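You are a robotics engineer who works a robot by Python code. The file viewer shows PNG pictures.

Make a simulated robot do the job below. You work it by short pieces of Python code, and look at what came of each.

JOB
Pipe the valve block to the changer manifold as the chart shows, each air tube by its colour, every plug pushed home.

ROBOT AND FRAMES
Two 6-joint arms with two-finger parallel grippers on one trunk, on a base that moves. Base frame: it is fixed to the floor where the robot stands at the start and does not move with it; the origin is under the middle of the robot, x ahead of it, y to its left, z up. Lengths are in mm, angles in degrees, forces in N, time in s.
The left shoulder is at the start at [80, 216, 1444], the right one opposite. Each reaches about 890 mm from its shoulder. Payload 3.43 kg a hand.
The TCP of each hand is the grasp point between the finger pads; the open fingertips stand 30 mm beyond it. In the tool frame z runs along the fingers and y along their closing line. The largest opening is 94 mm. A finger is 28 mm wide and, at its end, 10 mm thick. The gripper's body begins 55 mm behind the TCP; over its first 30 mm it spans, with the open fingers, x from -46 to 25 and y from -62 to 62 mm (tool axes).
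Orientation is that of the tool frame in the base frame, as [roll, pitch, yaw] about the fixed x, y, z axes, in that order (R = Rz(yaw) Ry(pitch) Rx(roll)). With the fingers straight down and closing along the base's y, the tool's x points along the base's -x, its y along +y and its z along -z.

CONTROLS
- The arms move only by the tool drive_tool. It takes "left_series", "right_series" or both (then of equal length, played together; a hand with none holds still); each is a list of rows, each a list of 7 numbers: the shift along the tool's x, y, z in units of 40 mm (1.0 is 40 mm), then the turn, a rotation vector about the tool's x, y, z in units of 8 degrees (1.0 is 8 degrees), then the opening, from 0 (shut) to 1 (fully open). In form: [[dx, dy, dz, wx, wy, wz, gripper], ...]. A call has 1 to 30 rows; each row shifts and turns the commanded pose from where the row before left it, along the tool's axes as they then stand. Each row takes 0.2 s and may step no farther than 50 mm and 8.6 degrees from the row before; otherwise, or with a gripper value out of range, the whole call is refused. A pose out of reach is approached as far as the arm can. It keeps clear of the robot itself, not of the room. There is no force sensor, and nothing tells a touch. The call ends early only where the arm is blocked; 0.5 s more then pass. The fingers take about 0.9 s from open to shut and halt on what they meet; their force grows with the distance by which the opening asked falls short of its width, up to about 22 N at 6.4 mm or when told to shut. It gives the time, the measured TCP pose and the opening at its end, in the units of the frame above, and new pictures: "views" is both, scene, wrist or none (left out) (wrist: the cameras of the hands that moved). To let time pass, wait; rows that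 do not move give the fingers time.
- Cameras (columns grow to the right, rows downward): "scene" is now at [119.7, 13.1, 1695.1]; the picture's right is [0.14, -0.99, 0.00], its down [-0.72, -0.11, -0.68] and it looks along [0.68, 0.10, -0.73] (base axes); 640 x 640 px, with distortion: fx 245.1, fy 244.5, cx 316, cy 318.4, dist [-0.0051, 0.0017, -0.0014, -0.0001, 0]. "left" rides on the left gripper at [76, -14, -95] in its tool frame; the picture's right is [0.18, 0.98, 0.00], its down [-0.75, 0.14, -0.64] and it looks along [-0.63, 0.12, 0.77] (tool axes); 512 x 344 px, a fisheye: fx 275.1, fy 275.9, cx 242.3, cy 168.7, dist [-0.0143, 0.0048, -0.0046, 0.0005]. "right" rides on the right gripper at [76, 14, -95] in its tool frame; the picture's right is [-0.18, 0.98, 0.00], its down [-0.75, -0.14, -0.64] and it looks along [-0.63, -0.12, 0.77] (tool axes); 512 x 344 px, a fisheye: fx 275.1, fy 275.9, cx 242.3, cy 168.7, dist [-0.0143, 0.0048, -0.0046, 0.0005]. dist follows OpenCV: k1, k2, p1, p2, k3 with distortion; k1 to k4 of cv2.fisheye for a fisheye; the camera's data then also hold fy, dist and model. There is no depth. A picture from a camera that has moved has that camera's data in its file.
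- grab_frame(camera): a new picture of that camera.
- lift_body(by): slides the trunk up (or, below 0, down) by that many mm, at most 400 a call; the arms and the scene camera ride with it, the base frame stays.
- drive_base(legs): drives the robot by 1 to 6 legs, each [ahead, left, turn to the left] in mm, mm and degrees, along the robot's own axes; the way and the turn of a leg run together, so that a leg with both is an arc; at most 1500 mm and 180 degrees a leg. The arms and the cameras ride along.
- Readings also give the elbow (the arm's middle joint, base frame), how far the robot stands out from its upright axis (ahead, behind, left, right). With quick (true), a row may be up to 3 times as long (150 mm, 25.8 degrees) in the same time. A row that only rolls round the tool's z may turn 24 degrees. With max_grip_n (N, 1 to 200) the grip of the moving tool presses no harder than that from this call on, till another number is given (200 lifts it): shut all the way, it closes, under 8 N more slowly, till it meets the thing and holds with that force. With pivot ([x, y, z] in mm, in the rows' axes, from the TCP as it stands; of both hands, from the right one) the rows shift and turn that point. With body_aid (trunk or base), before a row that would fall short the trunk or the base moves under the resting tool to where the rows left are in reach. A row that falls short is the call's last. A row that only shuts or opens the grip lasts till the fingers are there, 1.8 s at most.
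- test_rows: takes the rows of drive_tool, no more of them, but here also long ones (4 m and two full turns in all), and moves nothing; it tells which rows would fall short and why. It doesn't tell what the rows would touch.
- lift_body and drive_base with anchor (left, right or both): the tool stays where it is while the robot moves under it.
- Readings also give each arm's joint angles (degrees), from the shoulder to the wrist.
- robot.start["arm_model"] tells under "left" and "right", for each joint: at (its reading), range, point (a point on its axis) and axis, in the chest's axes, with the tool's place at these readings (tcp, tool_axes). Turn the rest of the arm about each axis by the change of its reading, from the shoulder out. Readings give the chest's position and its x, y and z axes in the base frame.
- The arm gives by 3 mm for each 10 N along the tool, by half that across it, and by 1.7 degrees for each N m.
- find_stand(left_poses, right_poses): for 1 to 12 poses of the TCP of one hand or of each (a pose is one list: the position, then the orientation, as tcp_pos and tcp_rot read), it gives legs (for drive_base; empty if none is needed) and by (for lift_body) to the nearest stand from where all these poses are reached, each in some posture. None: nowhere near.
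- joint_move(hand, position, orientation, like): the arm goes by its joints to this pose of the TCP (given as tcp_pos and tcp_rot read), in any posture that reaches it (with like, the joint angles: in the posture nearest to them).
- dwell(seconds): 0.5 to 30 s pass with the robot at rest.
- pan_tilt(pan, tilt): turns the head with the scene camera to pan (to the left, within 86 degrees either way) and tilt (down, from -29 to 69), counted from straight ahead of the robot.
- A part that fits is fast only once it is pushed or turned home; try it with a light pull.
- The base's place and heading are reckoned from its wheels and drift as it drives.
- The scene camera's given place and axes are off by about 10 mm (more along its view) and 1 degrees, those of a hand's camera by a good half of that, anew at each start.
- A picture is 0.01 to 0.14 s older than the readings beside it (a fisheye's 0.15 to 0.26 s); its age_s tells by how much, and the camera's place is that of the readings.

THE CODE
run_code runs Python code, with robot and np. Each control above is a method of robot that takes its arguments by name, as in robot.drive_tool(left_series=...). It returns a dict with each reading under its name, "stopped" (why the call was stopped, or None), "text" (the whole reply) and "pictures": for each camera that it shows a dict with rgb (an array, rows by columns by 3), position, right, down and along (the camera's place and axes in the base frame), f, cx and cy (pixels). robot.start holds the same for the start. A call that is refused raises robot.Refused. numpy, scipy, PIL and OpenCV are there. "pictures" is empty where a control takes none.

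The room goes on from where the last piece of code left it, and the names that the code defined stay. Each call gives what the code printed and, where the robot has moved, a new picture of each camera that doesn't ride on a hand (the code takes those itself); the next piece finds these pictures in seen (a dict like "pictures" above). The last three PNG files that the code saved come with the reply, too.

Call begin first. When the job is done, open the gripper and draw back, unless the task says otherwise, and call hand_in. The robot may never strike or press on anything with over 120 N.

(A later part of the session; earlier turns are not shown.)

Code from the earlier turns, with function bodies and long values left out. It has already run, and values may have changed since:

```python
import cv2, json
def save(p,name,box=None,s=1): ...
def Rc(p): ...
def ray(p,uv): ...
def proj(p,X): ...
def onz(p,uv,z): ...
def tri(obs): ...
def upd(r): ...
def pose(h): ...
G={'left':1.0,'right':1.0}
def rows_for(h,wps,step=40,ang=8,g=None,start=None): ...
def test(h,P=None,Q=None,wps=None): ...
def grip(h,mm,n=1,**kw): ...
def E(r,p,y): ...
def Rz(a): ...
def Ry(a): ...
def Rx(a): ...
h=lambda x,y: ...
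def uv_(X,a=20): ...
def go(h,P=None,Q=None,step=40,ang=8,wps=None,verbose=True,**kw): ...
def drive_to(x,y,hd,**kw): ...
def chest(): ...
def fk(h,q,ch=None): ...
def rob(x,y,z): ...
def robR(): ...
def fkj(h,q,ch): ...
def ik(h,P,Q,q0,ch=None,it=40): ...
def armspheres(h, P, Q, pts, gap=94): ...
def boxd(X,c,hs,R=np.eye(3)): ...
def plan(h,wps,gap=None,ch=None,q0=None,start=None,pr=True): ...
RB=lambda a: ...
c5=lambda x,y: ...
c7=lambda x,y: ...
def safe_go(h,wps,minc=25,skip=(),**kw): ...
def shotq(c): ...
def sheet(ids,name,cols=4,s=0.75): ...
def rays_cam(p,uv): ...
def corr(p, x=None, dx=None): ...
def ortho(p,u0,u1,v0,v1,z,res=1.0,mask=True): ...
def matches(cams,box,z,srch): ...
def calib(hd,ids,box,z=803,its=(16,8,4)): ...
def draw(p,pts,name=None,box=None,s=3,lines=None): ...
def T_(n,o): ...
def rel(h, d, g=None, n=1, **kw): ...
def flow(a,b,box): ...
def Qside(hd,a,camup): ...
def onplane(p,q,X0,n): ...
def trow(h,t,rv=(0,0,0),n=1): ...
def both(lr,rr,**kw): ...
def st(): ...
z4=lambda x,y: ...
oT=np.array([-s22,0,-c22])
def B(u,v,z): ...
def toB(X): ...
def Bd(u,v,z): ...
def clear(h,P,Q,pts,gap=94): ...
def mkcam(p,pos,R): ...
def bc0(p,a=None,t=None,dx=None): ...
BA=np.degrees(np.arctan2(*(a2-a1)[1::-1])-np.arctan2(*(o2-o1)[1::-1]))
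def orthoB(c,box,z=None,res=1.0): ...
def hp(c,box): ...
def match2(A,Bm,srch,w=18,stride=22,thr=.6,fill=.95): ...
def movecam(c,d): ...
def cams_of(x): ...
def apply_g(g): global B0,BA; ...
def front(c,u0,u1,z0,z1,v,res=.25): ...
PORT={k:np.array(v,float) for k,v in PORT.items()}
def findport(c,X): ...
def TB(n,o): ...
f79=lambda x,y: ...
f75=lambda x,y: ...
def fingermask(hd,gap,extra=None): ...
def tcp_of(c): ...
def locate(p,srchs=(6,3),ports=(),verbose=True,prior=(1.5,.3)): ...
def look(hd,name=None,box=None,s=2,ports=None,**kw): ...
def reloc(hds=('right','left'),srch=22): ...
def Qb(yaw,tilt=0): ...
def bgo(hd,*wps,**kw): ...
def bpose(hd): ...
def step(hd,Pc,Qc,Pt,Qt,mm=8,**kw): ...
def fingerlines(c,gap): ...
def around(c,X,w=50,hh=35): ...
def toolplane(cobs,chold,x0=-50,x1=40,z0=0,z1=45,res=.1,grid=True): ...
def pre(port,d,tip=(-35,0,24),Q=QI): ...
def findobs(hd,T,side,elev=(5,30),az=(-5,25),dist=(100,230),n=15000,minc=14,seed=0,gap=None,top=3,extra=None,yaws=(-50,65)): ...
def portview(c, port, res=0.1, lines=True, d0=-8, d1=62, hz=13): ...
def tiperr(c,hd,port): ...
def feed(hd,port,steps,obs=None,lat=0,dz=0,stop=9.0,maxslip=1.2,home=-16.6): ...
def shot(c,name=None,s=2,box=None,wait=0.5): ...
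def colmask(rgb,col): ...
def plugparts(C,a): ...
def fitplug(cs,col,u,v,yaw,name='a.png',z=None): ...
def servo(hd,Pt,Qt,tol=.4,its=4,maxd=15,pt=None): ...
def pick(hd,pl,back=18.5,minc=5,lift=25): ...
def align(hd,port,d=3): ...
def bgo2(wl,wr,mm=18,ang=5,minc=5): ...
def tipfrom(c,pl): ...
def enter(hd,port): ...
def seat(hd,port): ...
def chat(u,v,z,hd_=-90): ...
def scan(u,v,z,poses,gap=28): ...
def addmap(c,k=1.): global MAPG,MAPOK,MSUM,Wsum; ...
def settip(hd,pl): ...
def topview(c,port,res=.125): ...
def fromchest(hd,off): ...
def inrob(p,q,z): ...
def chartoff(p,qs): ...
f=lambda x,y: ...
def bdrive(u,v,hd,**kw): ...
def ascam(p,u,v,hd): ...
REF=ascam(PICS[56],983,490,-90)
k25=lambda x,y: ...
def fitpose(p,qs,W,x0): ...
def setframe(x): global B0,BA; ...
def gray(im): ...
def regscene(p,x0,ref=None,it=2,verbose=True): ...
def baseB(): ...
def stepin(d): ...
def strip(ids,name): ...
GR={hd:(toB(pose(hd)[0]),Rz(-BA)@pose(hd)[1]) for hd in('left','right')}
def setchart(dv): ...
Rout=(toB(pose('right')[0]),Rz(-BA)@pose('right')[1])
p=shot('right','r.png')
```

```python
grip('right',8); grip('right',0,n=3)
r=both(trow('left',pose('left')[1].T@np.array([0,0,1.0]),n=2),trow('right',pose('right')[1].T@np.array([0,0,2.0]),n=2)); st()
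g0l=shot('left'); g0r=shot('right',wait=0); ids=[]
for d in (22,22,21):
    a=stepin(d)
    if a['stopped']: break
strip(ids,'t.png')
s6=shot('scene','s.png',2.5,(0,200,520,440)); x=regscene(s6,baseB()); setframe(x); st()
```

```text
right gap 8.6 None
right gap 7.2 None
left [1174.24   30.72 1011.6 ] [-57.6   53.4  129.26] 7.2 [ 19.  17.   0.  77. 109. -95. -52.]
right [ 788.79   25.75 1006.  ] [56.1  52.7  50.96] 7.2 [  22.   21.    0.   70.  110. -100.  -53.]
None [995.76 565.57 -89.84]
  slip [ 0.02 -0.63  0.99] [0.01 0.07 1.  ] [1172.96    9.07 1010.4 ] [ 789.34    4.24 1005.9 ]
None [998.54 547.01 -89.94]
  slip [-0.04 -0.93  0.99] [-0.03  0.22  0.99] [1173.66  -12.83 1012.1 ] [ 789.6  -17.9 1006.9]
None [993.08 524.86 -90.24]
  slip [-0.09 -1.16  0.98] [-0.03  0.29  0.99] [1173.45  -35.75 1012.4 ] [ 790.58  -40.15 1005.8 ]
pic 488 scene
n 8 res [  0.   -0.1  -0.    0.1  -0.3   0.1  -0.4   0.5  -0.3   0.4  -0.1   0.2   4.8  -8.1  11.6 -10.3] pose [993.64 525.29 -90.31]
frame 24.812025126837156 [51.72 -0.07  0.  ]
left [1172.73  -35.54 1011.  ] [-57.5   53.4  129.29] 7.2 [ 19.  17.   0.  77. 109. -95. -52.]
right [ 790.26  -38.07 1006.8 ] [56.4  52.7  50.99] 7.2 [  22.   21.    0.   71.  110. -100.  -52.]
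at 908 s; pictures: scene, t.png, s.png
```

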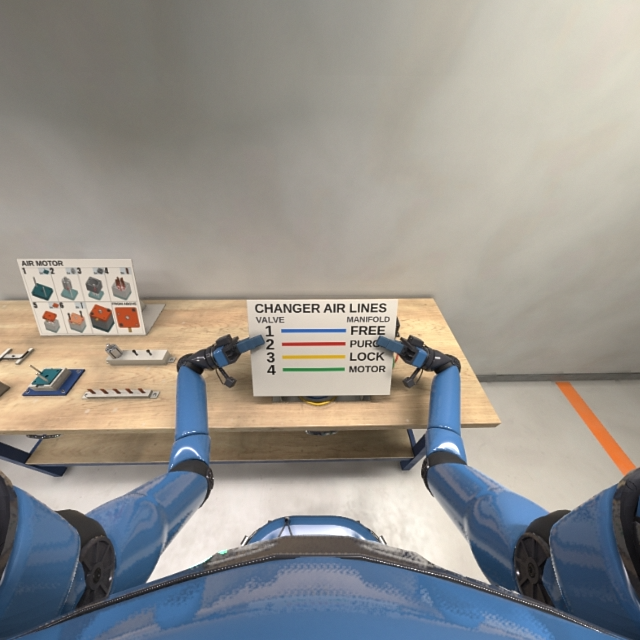

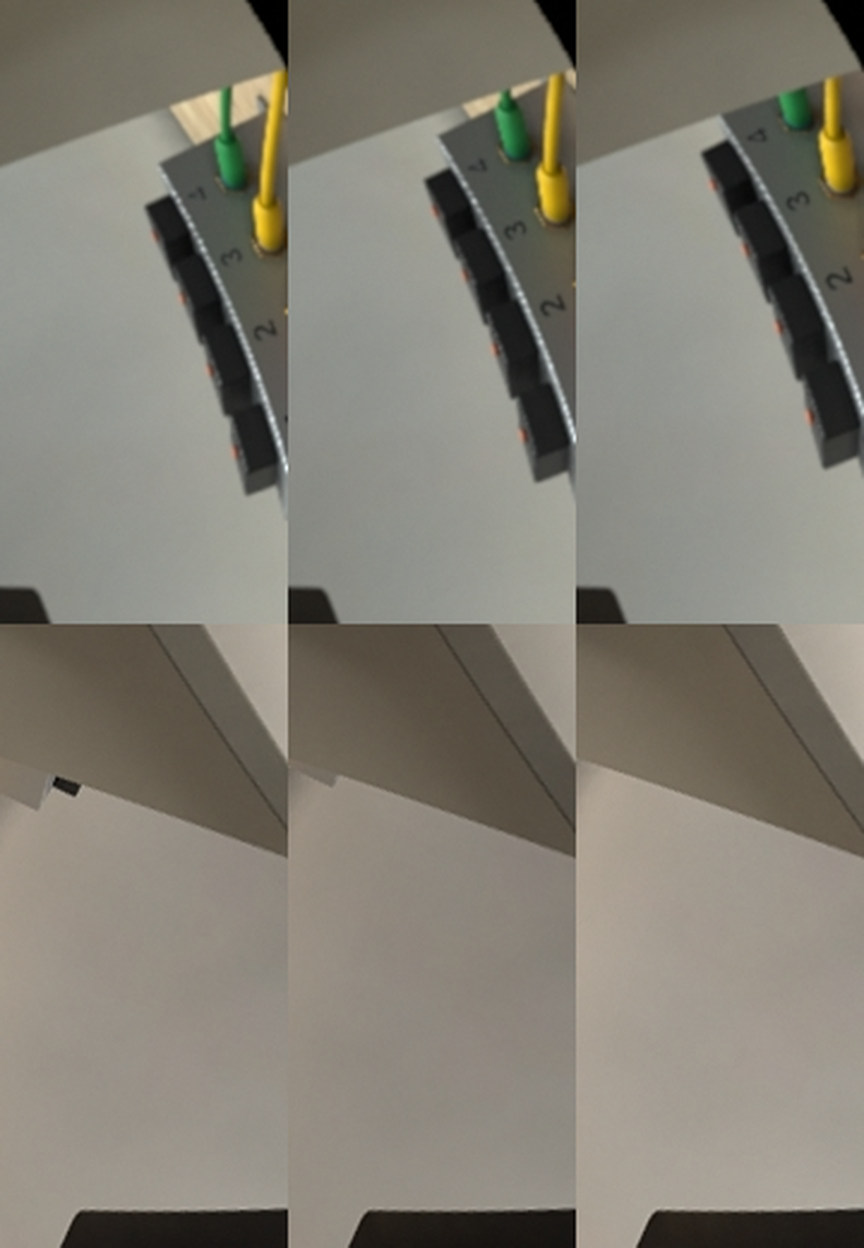

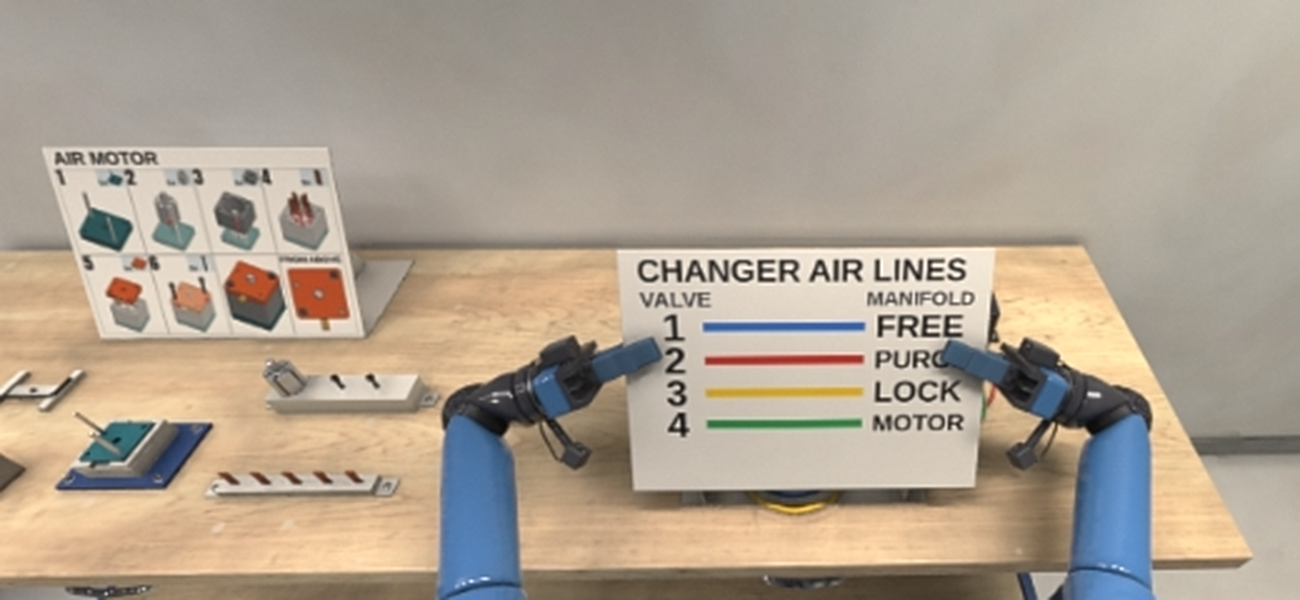

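```python
r=both(trow('left',pose('left')[1].T@np.array([0,0,-1.5]),n=2),trow('right',pose('right')[1].T@np.array([0,0,-2.0]),n=2)); st()
sA=shot('scene')
G['left']=G['right']=12/94; both(trow('left',(0,0,0)),trow('right',(0,0,0)))
G['left']=G['right']=44/94; both(trow('left',(0,0,0)),trow('right',(0,0,0)))
sB=shot('scene')
r=both(trow('left',oT*85,n=7),trow('right',oT*85,n=7)); st()
setchart(31)
s7=shot('scene','s.png',2.5,(0,200,520,440))
print(flow(sA,sB,(275,300,370,380)),flow(sA,s7,(275,300,370,380)))
```

```text
left [1174.35  -35.84 1010.8 ] [-57.4   53.5  129.29] 7.2 [ 19.  17.   0.  77. 109. -95. -52.]
right [ 789.37  -38.32 1005.6 ] [56.4  52.8  50.99] 7.2 [  22.   21.    0.   70.  110. -100.  -53.]
left [1259.37  -33.51 1010.4 ] [-58.    53.1  128.89] 44.4 [  28.   23.    0.   68.  110. -105.  -51.]
right [ 704.85  -38.36 1004.8 ] [56.6  52.6  51.19] 44.3 [  31.   28.    0.   58.  110. -110.  -54.]
pic 491 scene
[-0.01  0.23  0.97] [-0.01  0.23  0.97]
at 914 s; pictures: scene, s.png
```

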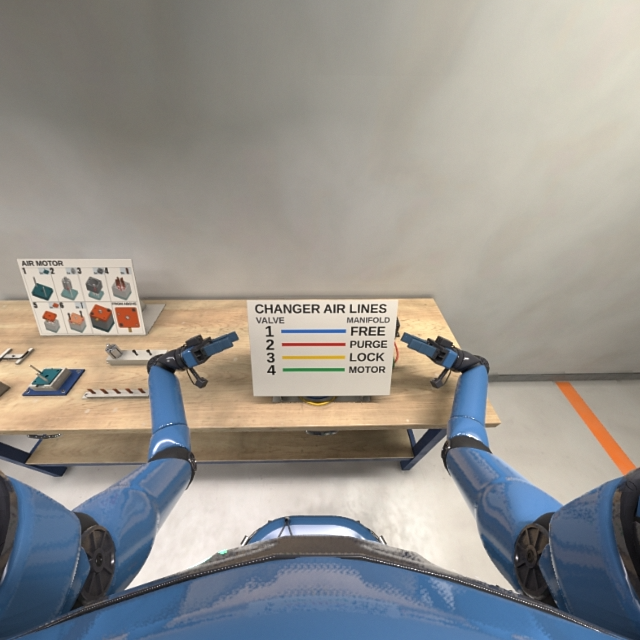

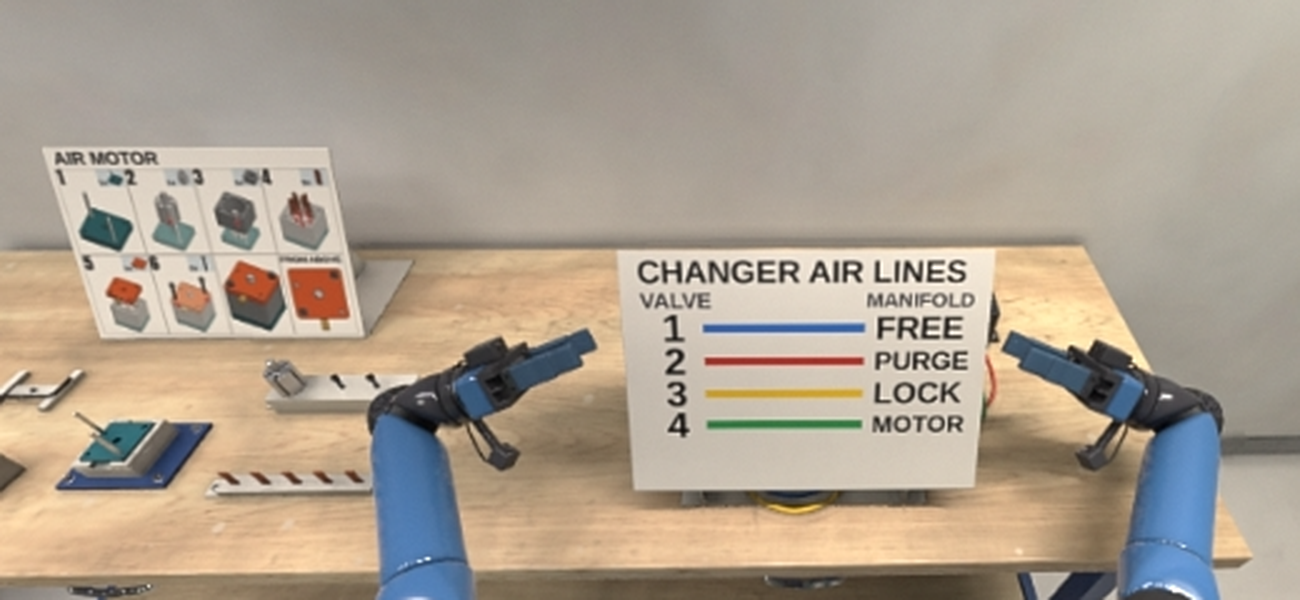

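```python
C7=ascam(s7,*baseB())
for qa,qb,z in (((604,253),(617,251),1115),((982,249),(995,247),1115),((623,493),(634,490),858),((966,487),(976,486),858)):
    A_=onz(REF,k25(*qa),z); B_=onz(C7,k25(*qb),z); print(A_,B_,B_-A_)
Ro=(toB(pose('right')[0]),Rz(-BA)@pose('right')[1]); Lo=(toB(pose('left')[0]),Rz(-BA)@pose('left')[1])
for P_,Q_ in (((650,-150,985),Qb(-15,-22)),((660,-180,975),Qb(-20,-20))):
    print(P_); plan('right',[(B(670,-60,1000),Rz(BA)@Ro[1]),(B(*P_),Rz(BA)@Q_)],gap=94)
for P_,Q_ in (((1310,-150,985),Qb(-165,-22)),((1300,-180,975),Qb(-160,-20))):
    print(P_); plan('left',[(B(1295,-55,1005),Rz(BA)@Lo[1]),(B(*P_),Rz(BA)@Q_)],gap=94)
```

```text
[1185.51 -129.91 1115.  ] [1183.31 -100.29 1115.  ] [-2.2  29.61  0.  ]
[ 777.84 -137.16 1115.  ] [ 774.09 -106.01 1115.  ] [-3.75 31.15  0.  ]
[1186.85   15.47  858.  ] [1185.97   44.49  858.  ] [-0.88 29.02  0.  ]
[771.7    7.02 858.  ] [770.92  40.23 858.  ] [-0.77 33.21 -0.  ]
(650, -150, 985)
  wp q [  32.64   37.96    0.     40.64  106.48 -113.9   -61.59] err 0.1
  wp q [  19.54   50.31    0.     61.64   23.75 -111.99  -85.61] err 0.0
  emax 0.1 jump 10 {'bench': 83, 'man': 77, 'panel': 64, 'stand': 108}
(660, -180, 975)
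  wp q [  32.64   37.96    0.     40.64  106.48 -113.9   -61.59] err 0.1
  wp q [  17.18   54.04    0.     52.85   20.7  -104.9   -81.52] err 0.0
  emax 0.1 jump 10 {'bench': 83, 'man': 62, 'panel': 64, 'stand': 108}
(1310, -150, 985)
  wp q [  30.82   31.31    0.     53.89  107.99 -108.97  -56.25] err 0.0
  wp q [  16.71   48.23    0.     65.76   23.97 -112.75  -82.02] err 0.0
  emax 0.0 jump 7 {'bench': 91, 'chart2': 72, 'parts': 24, 'panel': 65, 'stand': 110}
(1300, -180, 975)
  wp q [  30.82   31.31    0.     53.89  107.99 -108.97  -56.25] err 0.0
  wp q [  14.41   51.88    0.     57.17   20.74 -105.95  -78.04] err 0.0
  emax 0.0 jump 7 {'bench': 91, 'chart2': 73, 'parts': 24, 'panel': 61, 'stand': 110}
at 914 s; pictures: none, as the robot has not moved
```

```python
a=upd(robot.lift_body(by=60)); print(a['stopped']); st()
G['left']=G['right']=1.0
Ro=(toB(pose('right')[0]),Rz(-BA)@pose('right')[1]); Lo=(toB(pose('left')[0]),Rz(-BA)@pose('left')[1])
both(trow('left',oT*20,n=3),trow('right',oT*20,n=3))
print(bgo('right',((660,-110,1040),Qb(-25,-40)),((660,-180,975),Qb(-20,-20))) is not False)
print(bgo('left',((1300,-110,1040),Qb(-155,-40)),((1300,-180,975),Qb(-160,-20))) is not False); st()
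pr=shot('right','r.png'); pl=shot('left','l.png',wait=0)
```

```text
None
left [1258.94  -33.97 1069.5 ] [-58.1   53.1  128.89] 44.4 [  28.   23.    0.   68.  110. -105.  -51.]
right [ 703.2   -38.59 1063.2 ] [56.6  52.6  51.19] 44.3 [  31.   28.    0.   58.  110. -110.  -54.]
right [725.9 113.7 975.4] [ 179.9   19.9 -175.4] 93.6 J [ 17.3  52.1   0.   46.4  20.  -97.1 -84.5]
True
left [1309.2  381.8  974.6] [-179.5   19.8   45. ] 93.9 J [ 14.5  50.2   0.   50.   20.1 -98.1 -81.1]
True
left [1301.65 -181.07  974.6 ] [-179.5    19.8    20.19] 93.9 [ 14.  50.   0.  50.  20. -98. -81.]
right [ 659.54 -179.03  974.3 ] [179.9   19.9  159.69] 93.6 [ 17.  52.   0.  47.  20. -97. -84.]
pic 492 right
pic 493 left
at 923 s; pictures: scene, r.png, l.png
```

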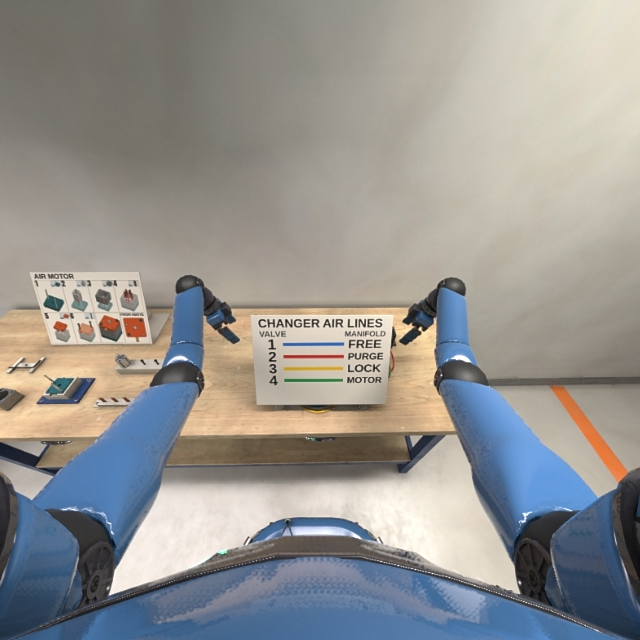

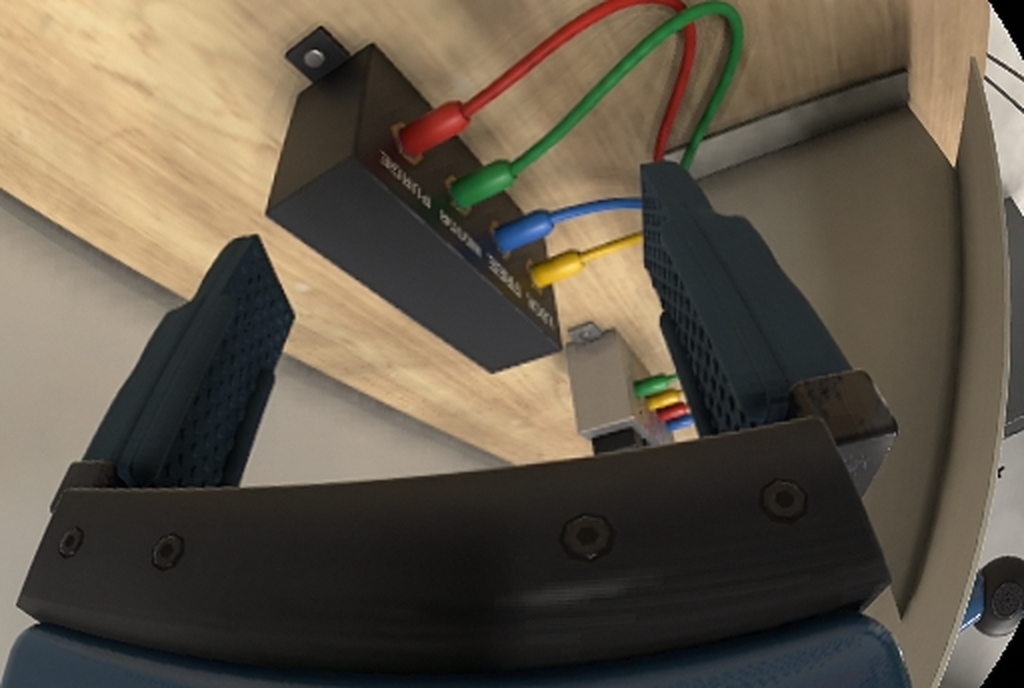

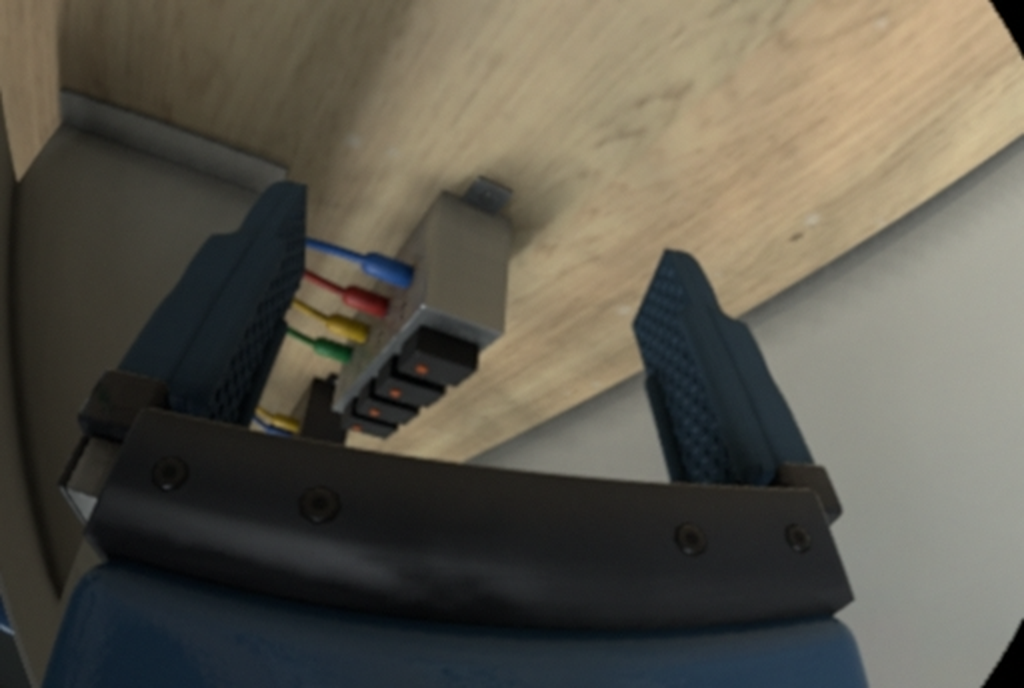

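```python
cr=locate(pr,srchs=(22,8,4),prior=(25,2),ports=PORT); cl=locate(pl,srchs=(22,8,4),prior=(25,2),ports=PORT); print(cr['n'],cl['n'])
print(list(PORT))
names=list(PORT)
V=[n for n in names if n.startswith('V')]; M=[n for n in names if not n.startswith('V')]
save(np.hstack([np.vstack([topview(cl,n) for n in V]),np.vstack([topview(cr,n) for n in M])]),'tv.png',s=1.3)
print('right-side plate corners',onz(cr,h(666,152),801.7),onz(cr,h(905,72),801.7))
print('left-side plate corners',onz(cl,h(287,168),801.7),onz(cl,h(64,90),801.7))
for P_,Q_ in (((700,-215,985),Qb(-5,-22)),((720,-230,985),Qb(-5,-30)),((700,-240,975),Qb(10,-30))):
    print(P_); plan('right',[(B(*P_),Rz(BA)@Q_)])
for P_,Q_ in (((1260,-215,990),Qb(-175,-22)),((1240,-230,990),Qb(-175,-30)),((1260,-240,985),Qb(-190,-30))):
    print(P_); plan('left',[(B(*P_),Rz(BA)@Q_)])
```

```text
loc right 97 0 d [ 4.91  3.82 -0.06  0.02  0.06  0.29] med px 0.08
loc left 310 0 d [ 4.27  5.72 -0.19 -0.02 -0.04  0.43] med px 0.08
97 310
['V1', 'V2', 'V3', 'V4', 'LOCK', 'FREE', 'MOTOR', 'PURGE']
right-side plate corners [ 819.35 -121.28  801.7 ] [819.6   44.37 801.7 ]
left-side plate corners [1142.57 -118.37  801.7 ] [1140.52   47.05  801.7 ]
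(700, -215, 985)
  wp q [ 13.5   63.91   0.    24.15  21.32 -91.19 -98.67] err 11.7
  emax 11.7 jump 14 {'man': 63, 'panel': 91, 'stand': 107}
(720, -230, 985)
  wp q [  13.7    73.56    0.      2.     28.83  -81.37 -104.55] err 28.2
  emax 28.2 jump 32 {'man': 62, 'panel': 92, 'stand': 97}
(700, -240, 975)
  wp q [  14.47   64.32    0.     22.     24.92  -98.06 -113.83] err 69.1
  emax 69.1 jump 21 {'man': 58, 'panel': 101}
(1260, -215, 990)
  wp q [ 10.84  68.13   0.    15.63  21.91 -86.22 -97.69] err 1.6
  emax 1.6 jump 18 {'valve': 91, 'panel': 85, 'stand': 103}
(1240, -230, 990)
  wp q [ 11.1   64.44   0.    22.    29.04 -89.69 -96.96] err 20.2
  emax 20.2 jump 20 {'valve': 78, 'panel': 88, 'stand': 94}
(1260, -240, 985)
  wp q [  12.02   64.89    0.     22.     25.79  -97.47 -111.14] err 58.9
  emax 58.9 jump 13 {'valve': 82, 'panel': 97, 'stand': 117}
at 923 s; pictures: tv.png
```

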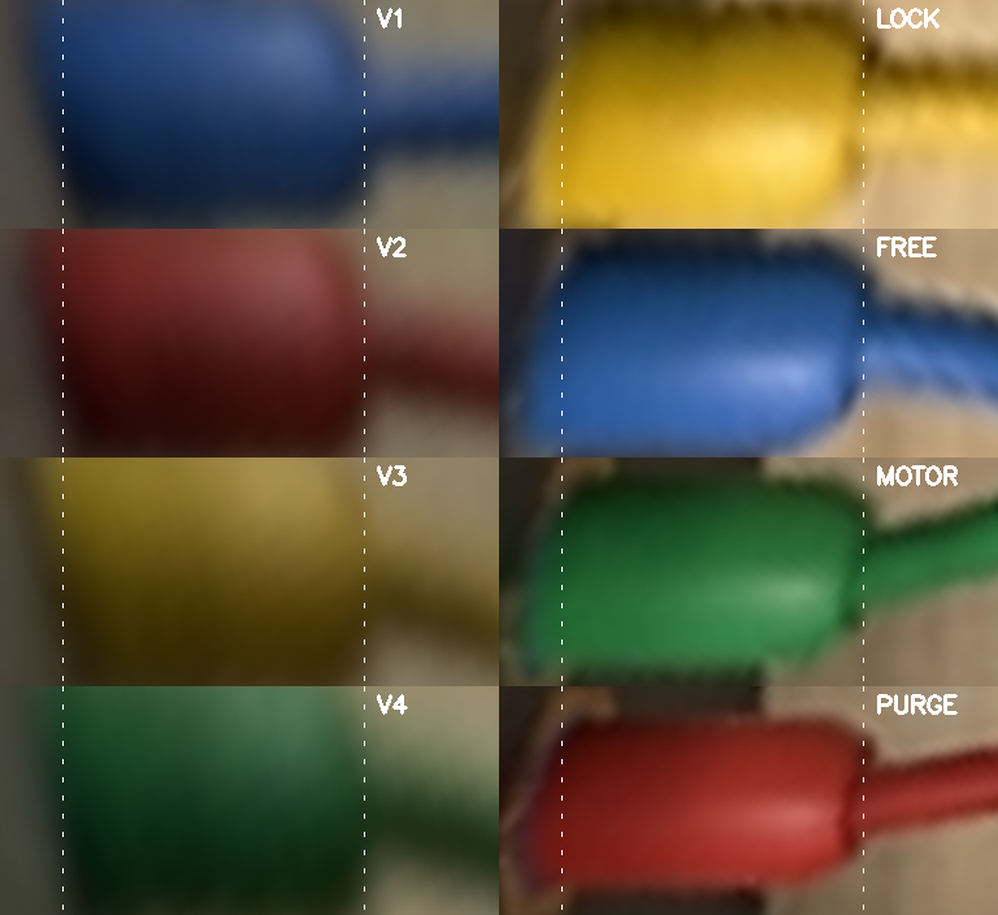

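```python
G['left']=G['right']=10/94; both(trow('left',(0,0,0)),trow('right',(0,0,0)))
print(bgo('right',((705,-200,985),Qb(-22,-22))) is not False)
print(bgo('left',((1255,-205,990),Qb(-158,-22))) is not False)
pr=shot('right','r.png'); pl=shot('left','l.png',wait=0)
```

```text
right [774.9 113.1 985.4] [-179.9   22.1 -176.7] 10.4 J [ 13.5  53.7   0.   44.4  21.9 -94.4 -79.6]
True
left [1277.1  341.1  989.3] [-179.8   22.1   46.9] 9.9 J [ 10.5  52.7   0.   47.   21.7 -94.8 -75.6]
True
pic 494 right
pic 495 left
at 927 s; pictures: scene, r.png, l.png
```

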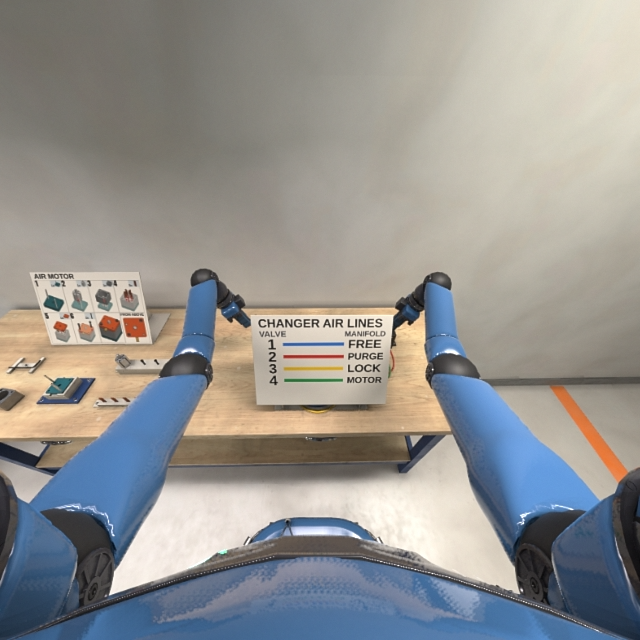

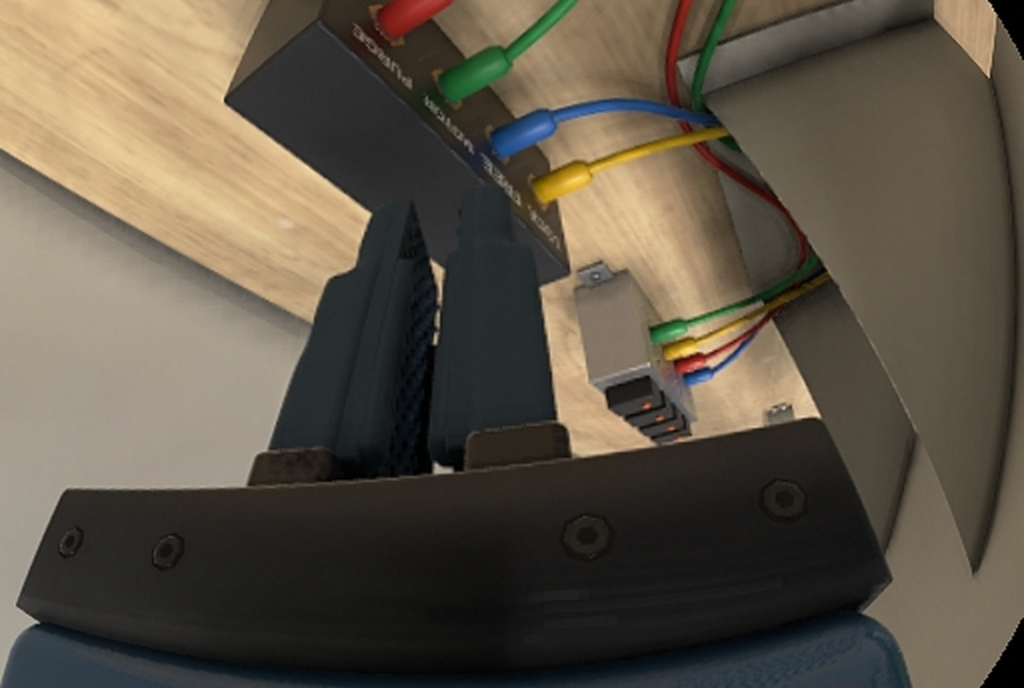

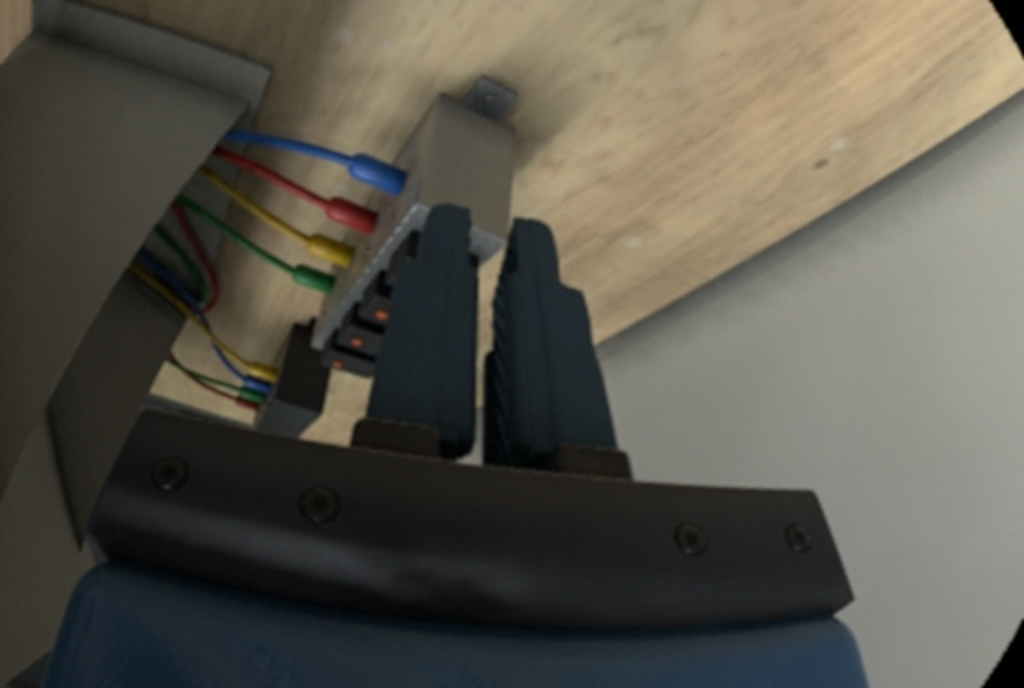

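```python
print(bgo('right',((640,-170,1010),Qb(-25,-30)),((620,-60,1070),Qb(-35,-45))) is not False)
print(bgo('left',((1320,-170,1010),Qb(-155,-30)),((1340,-60,1070),Qb(-145,-45))) is not False)
G['left']=G['right']=1.0; both(trow('left',(0,0,0)),trow('right',(0,0,0)))
sA=shot('scene'); pA=shot('right',wait=0)
upd(robot.dwell(seconds=20))
sB=shot('scene'); pB=shot('right','r.png',wait=0); print(flow(sA,sB,(262,318,385,400)))
print('hand cam change',np.abs(cv2.GaussianBlur(pA['rgb'].astype(np.float32)-pB['rgb'],(0,0),2)).max())
st()
```

```text
right [ 642.7  206.1 1072.3] [-179.4   44.9  170. ] 10.4 J [  33.4   31.7    0.    93.7   49.9 -112.8  -62.7]
True
left [1292.3  509.4 1069.4] [-179.9   45.    59.7] 9.9 J [  30.5   29.2    0.    97.7   49.7 -112.4  -59.5]
True
pic 499 right
[-0. -0.  1.]
hand cam change 23.759542
left [1339.53  -57.45 1070.7 ] [-179.9    44.9    35.39] 93.9 [  30.   29.    0.   98.   50. -112.  -59.]
right [ 622.29  -61.33 1072.5 ] [-180.     45.1   144.89] 93.5 [  34.   32.    0.   93.   50. -113.  -63.]
at 953 s; pictures: scene, r.png
```

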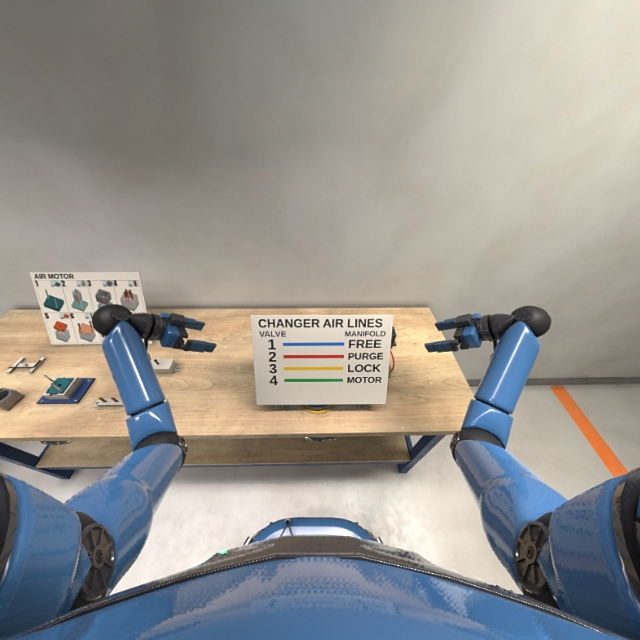

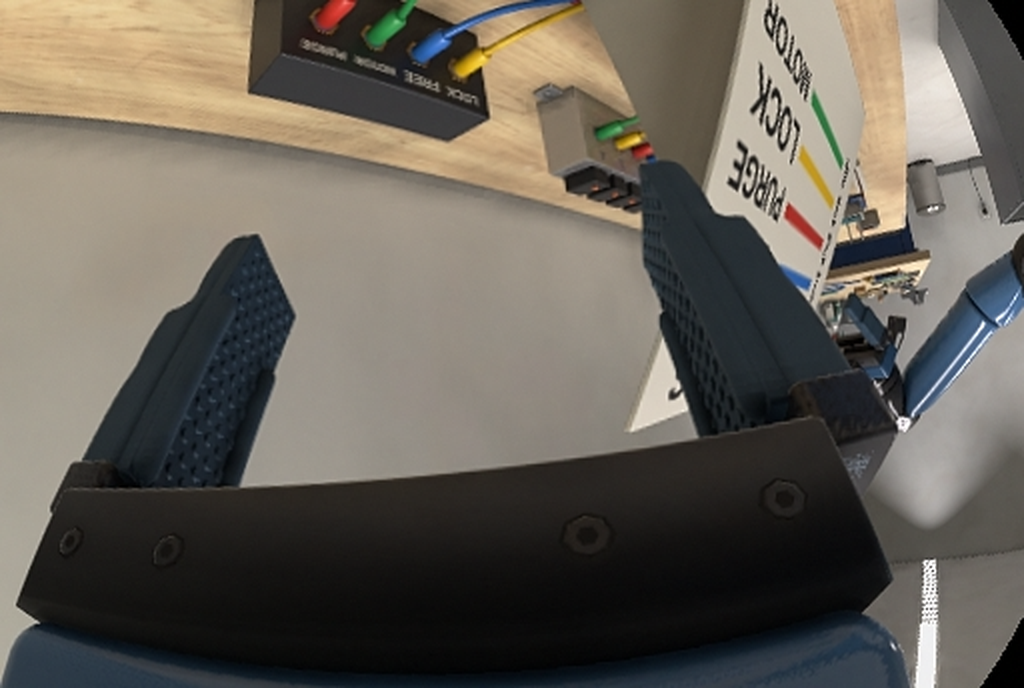

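```python
D=np.abs(cv2.GaussianBlur(pA['rgb'].astype(np.float32)-pB['rgb'],(0,0),2)).max(2); print(np.unravel_index(D.argmax(),D.shape),'plug area max',D[0:75,120:310].max(),flow(pA,pB,(140,13,250,45)))
a=upd(robot.lift_body(by=80)); print(a['stopped'])
a=upd(robot.drive_base(legs=[[-240,0,0]])); print(a['stopped'],baseB()); st()
s8=shot('scene','s.png',2.5,(0,200,520,440))
```

```text
(np.int64(8), np.int64(62)) plug area max 22.545992 [0. 0. 1.]
None
None [998.43 764.89 -89.81]
left [1344.41  184.97 1150.3 ] [180.    45.1   35.49] 93.9 [  30.   29.    0.   98.   50. -112.  -59.]
right [ 625.45  179.03 1152.8 ] [-179.8    45.2   145.19] 93.5 [  34.   32.    0.   93.   50. -113.  -62.]
pic 500 scene
at 958 s; pictures: scene, s.png
```

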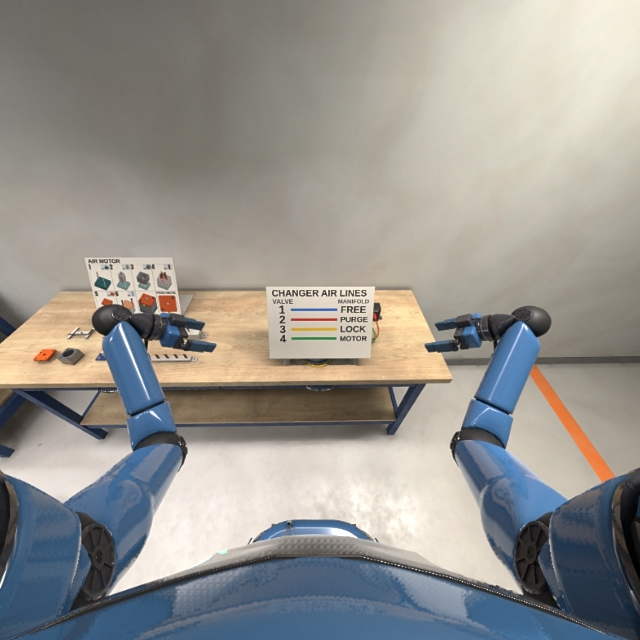

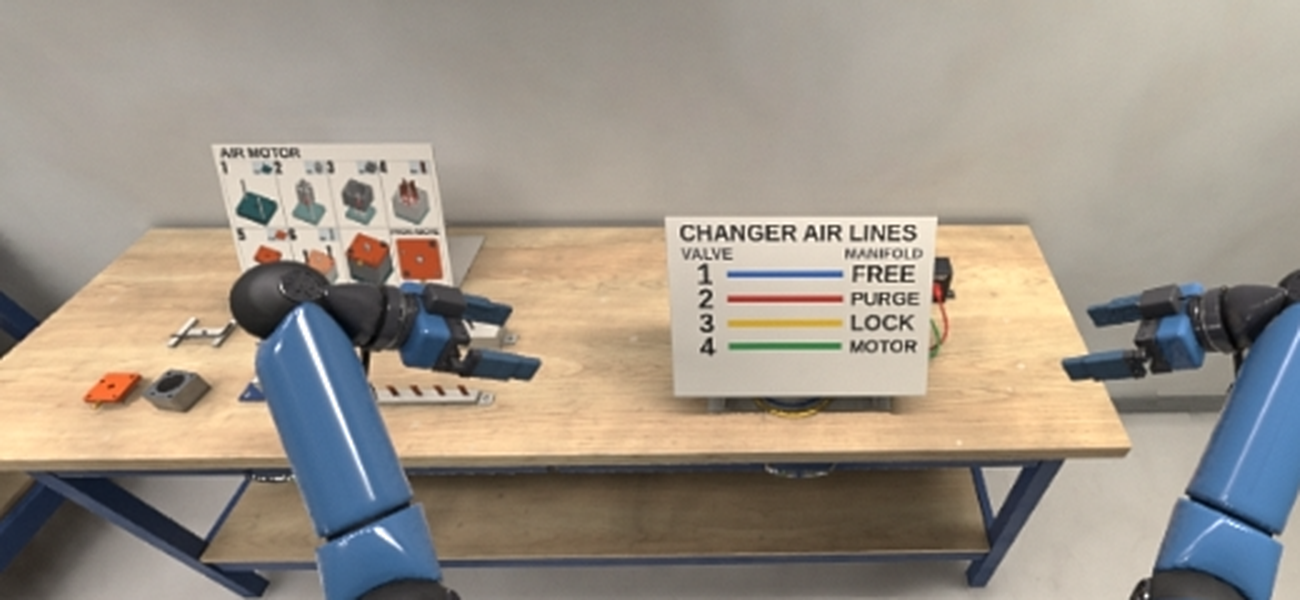

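Request:
hand_in()

```text
Handed in.
```

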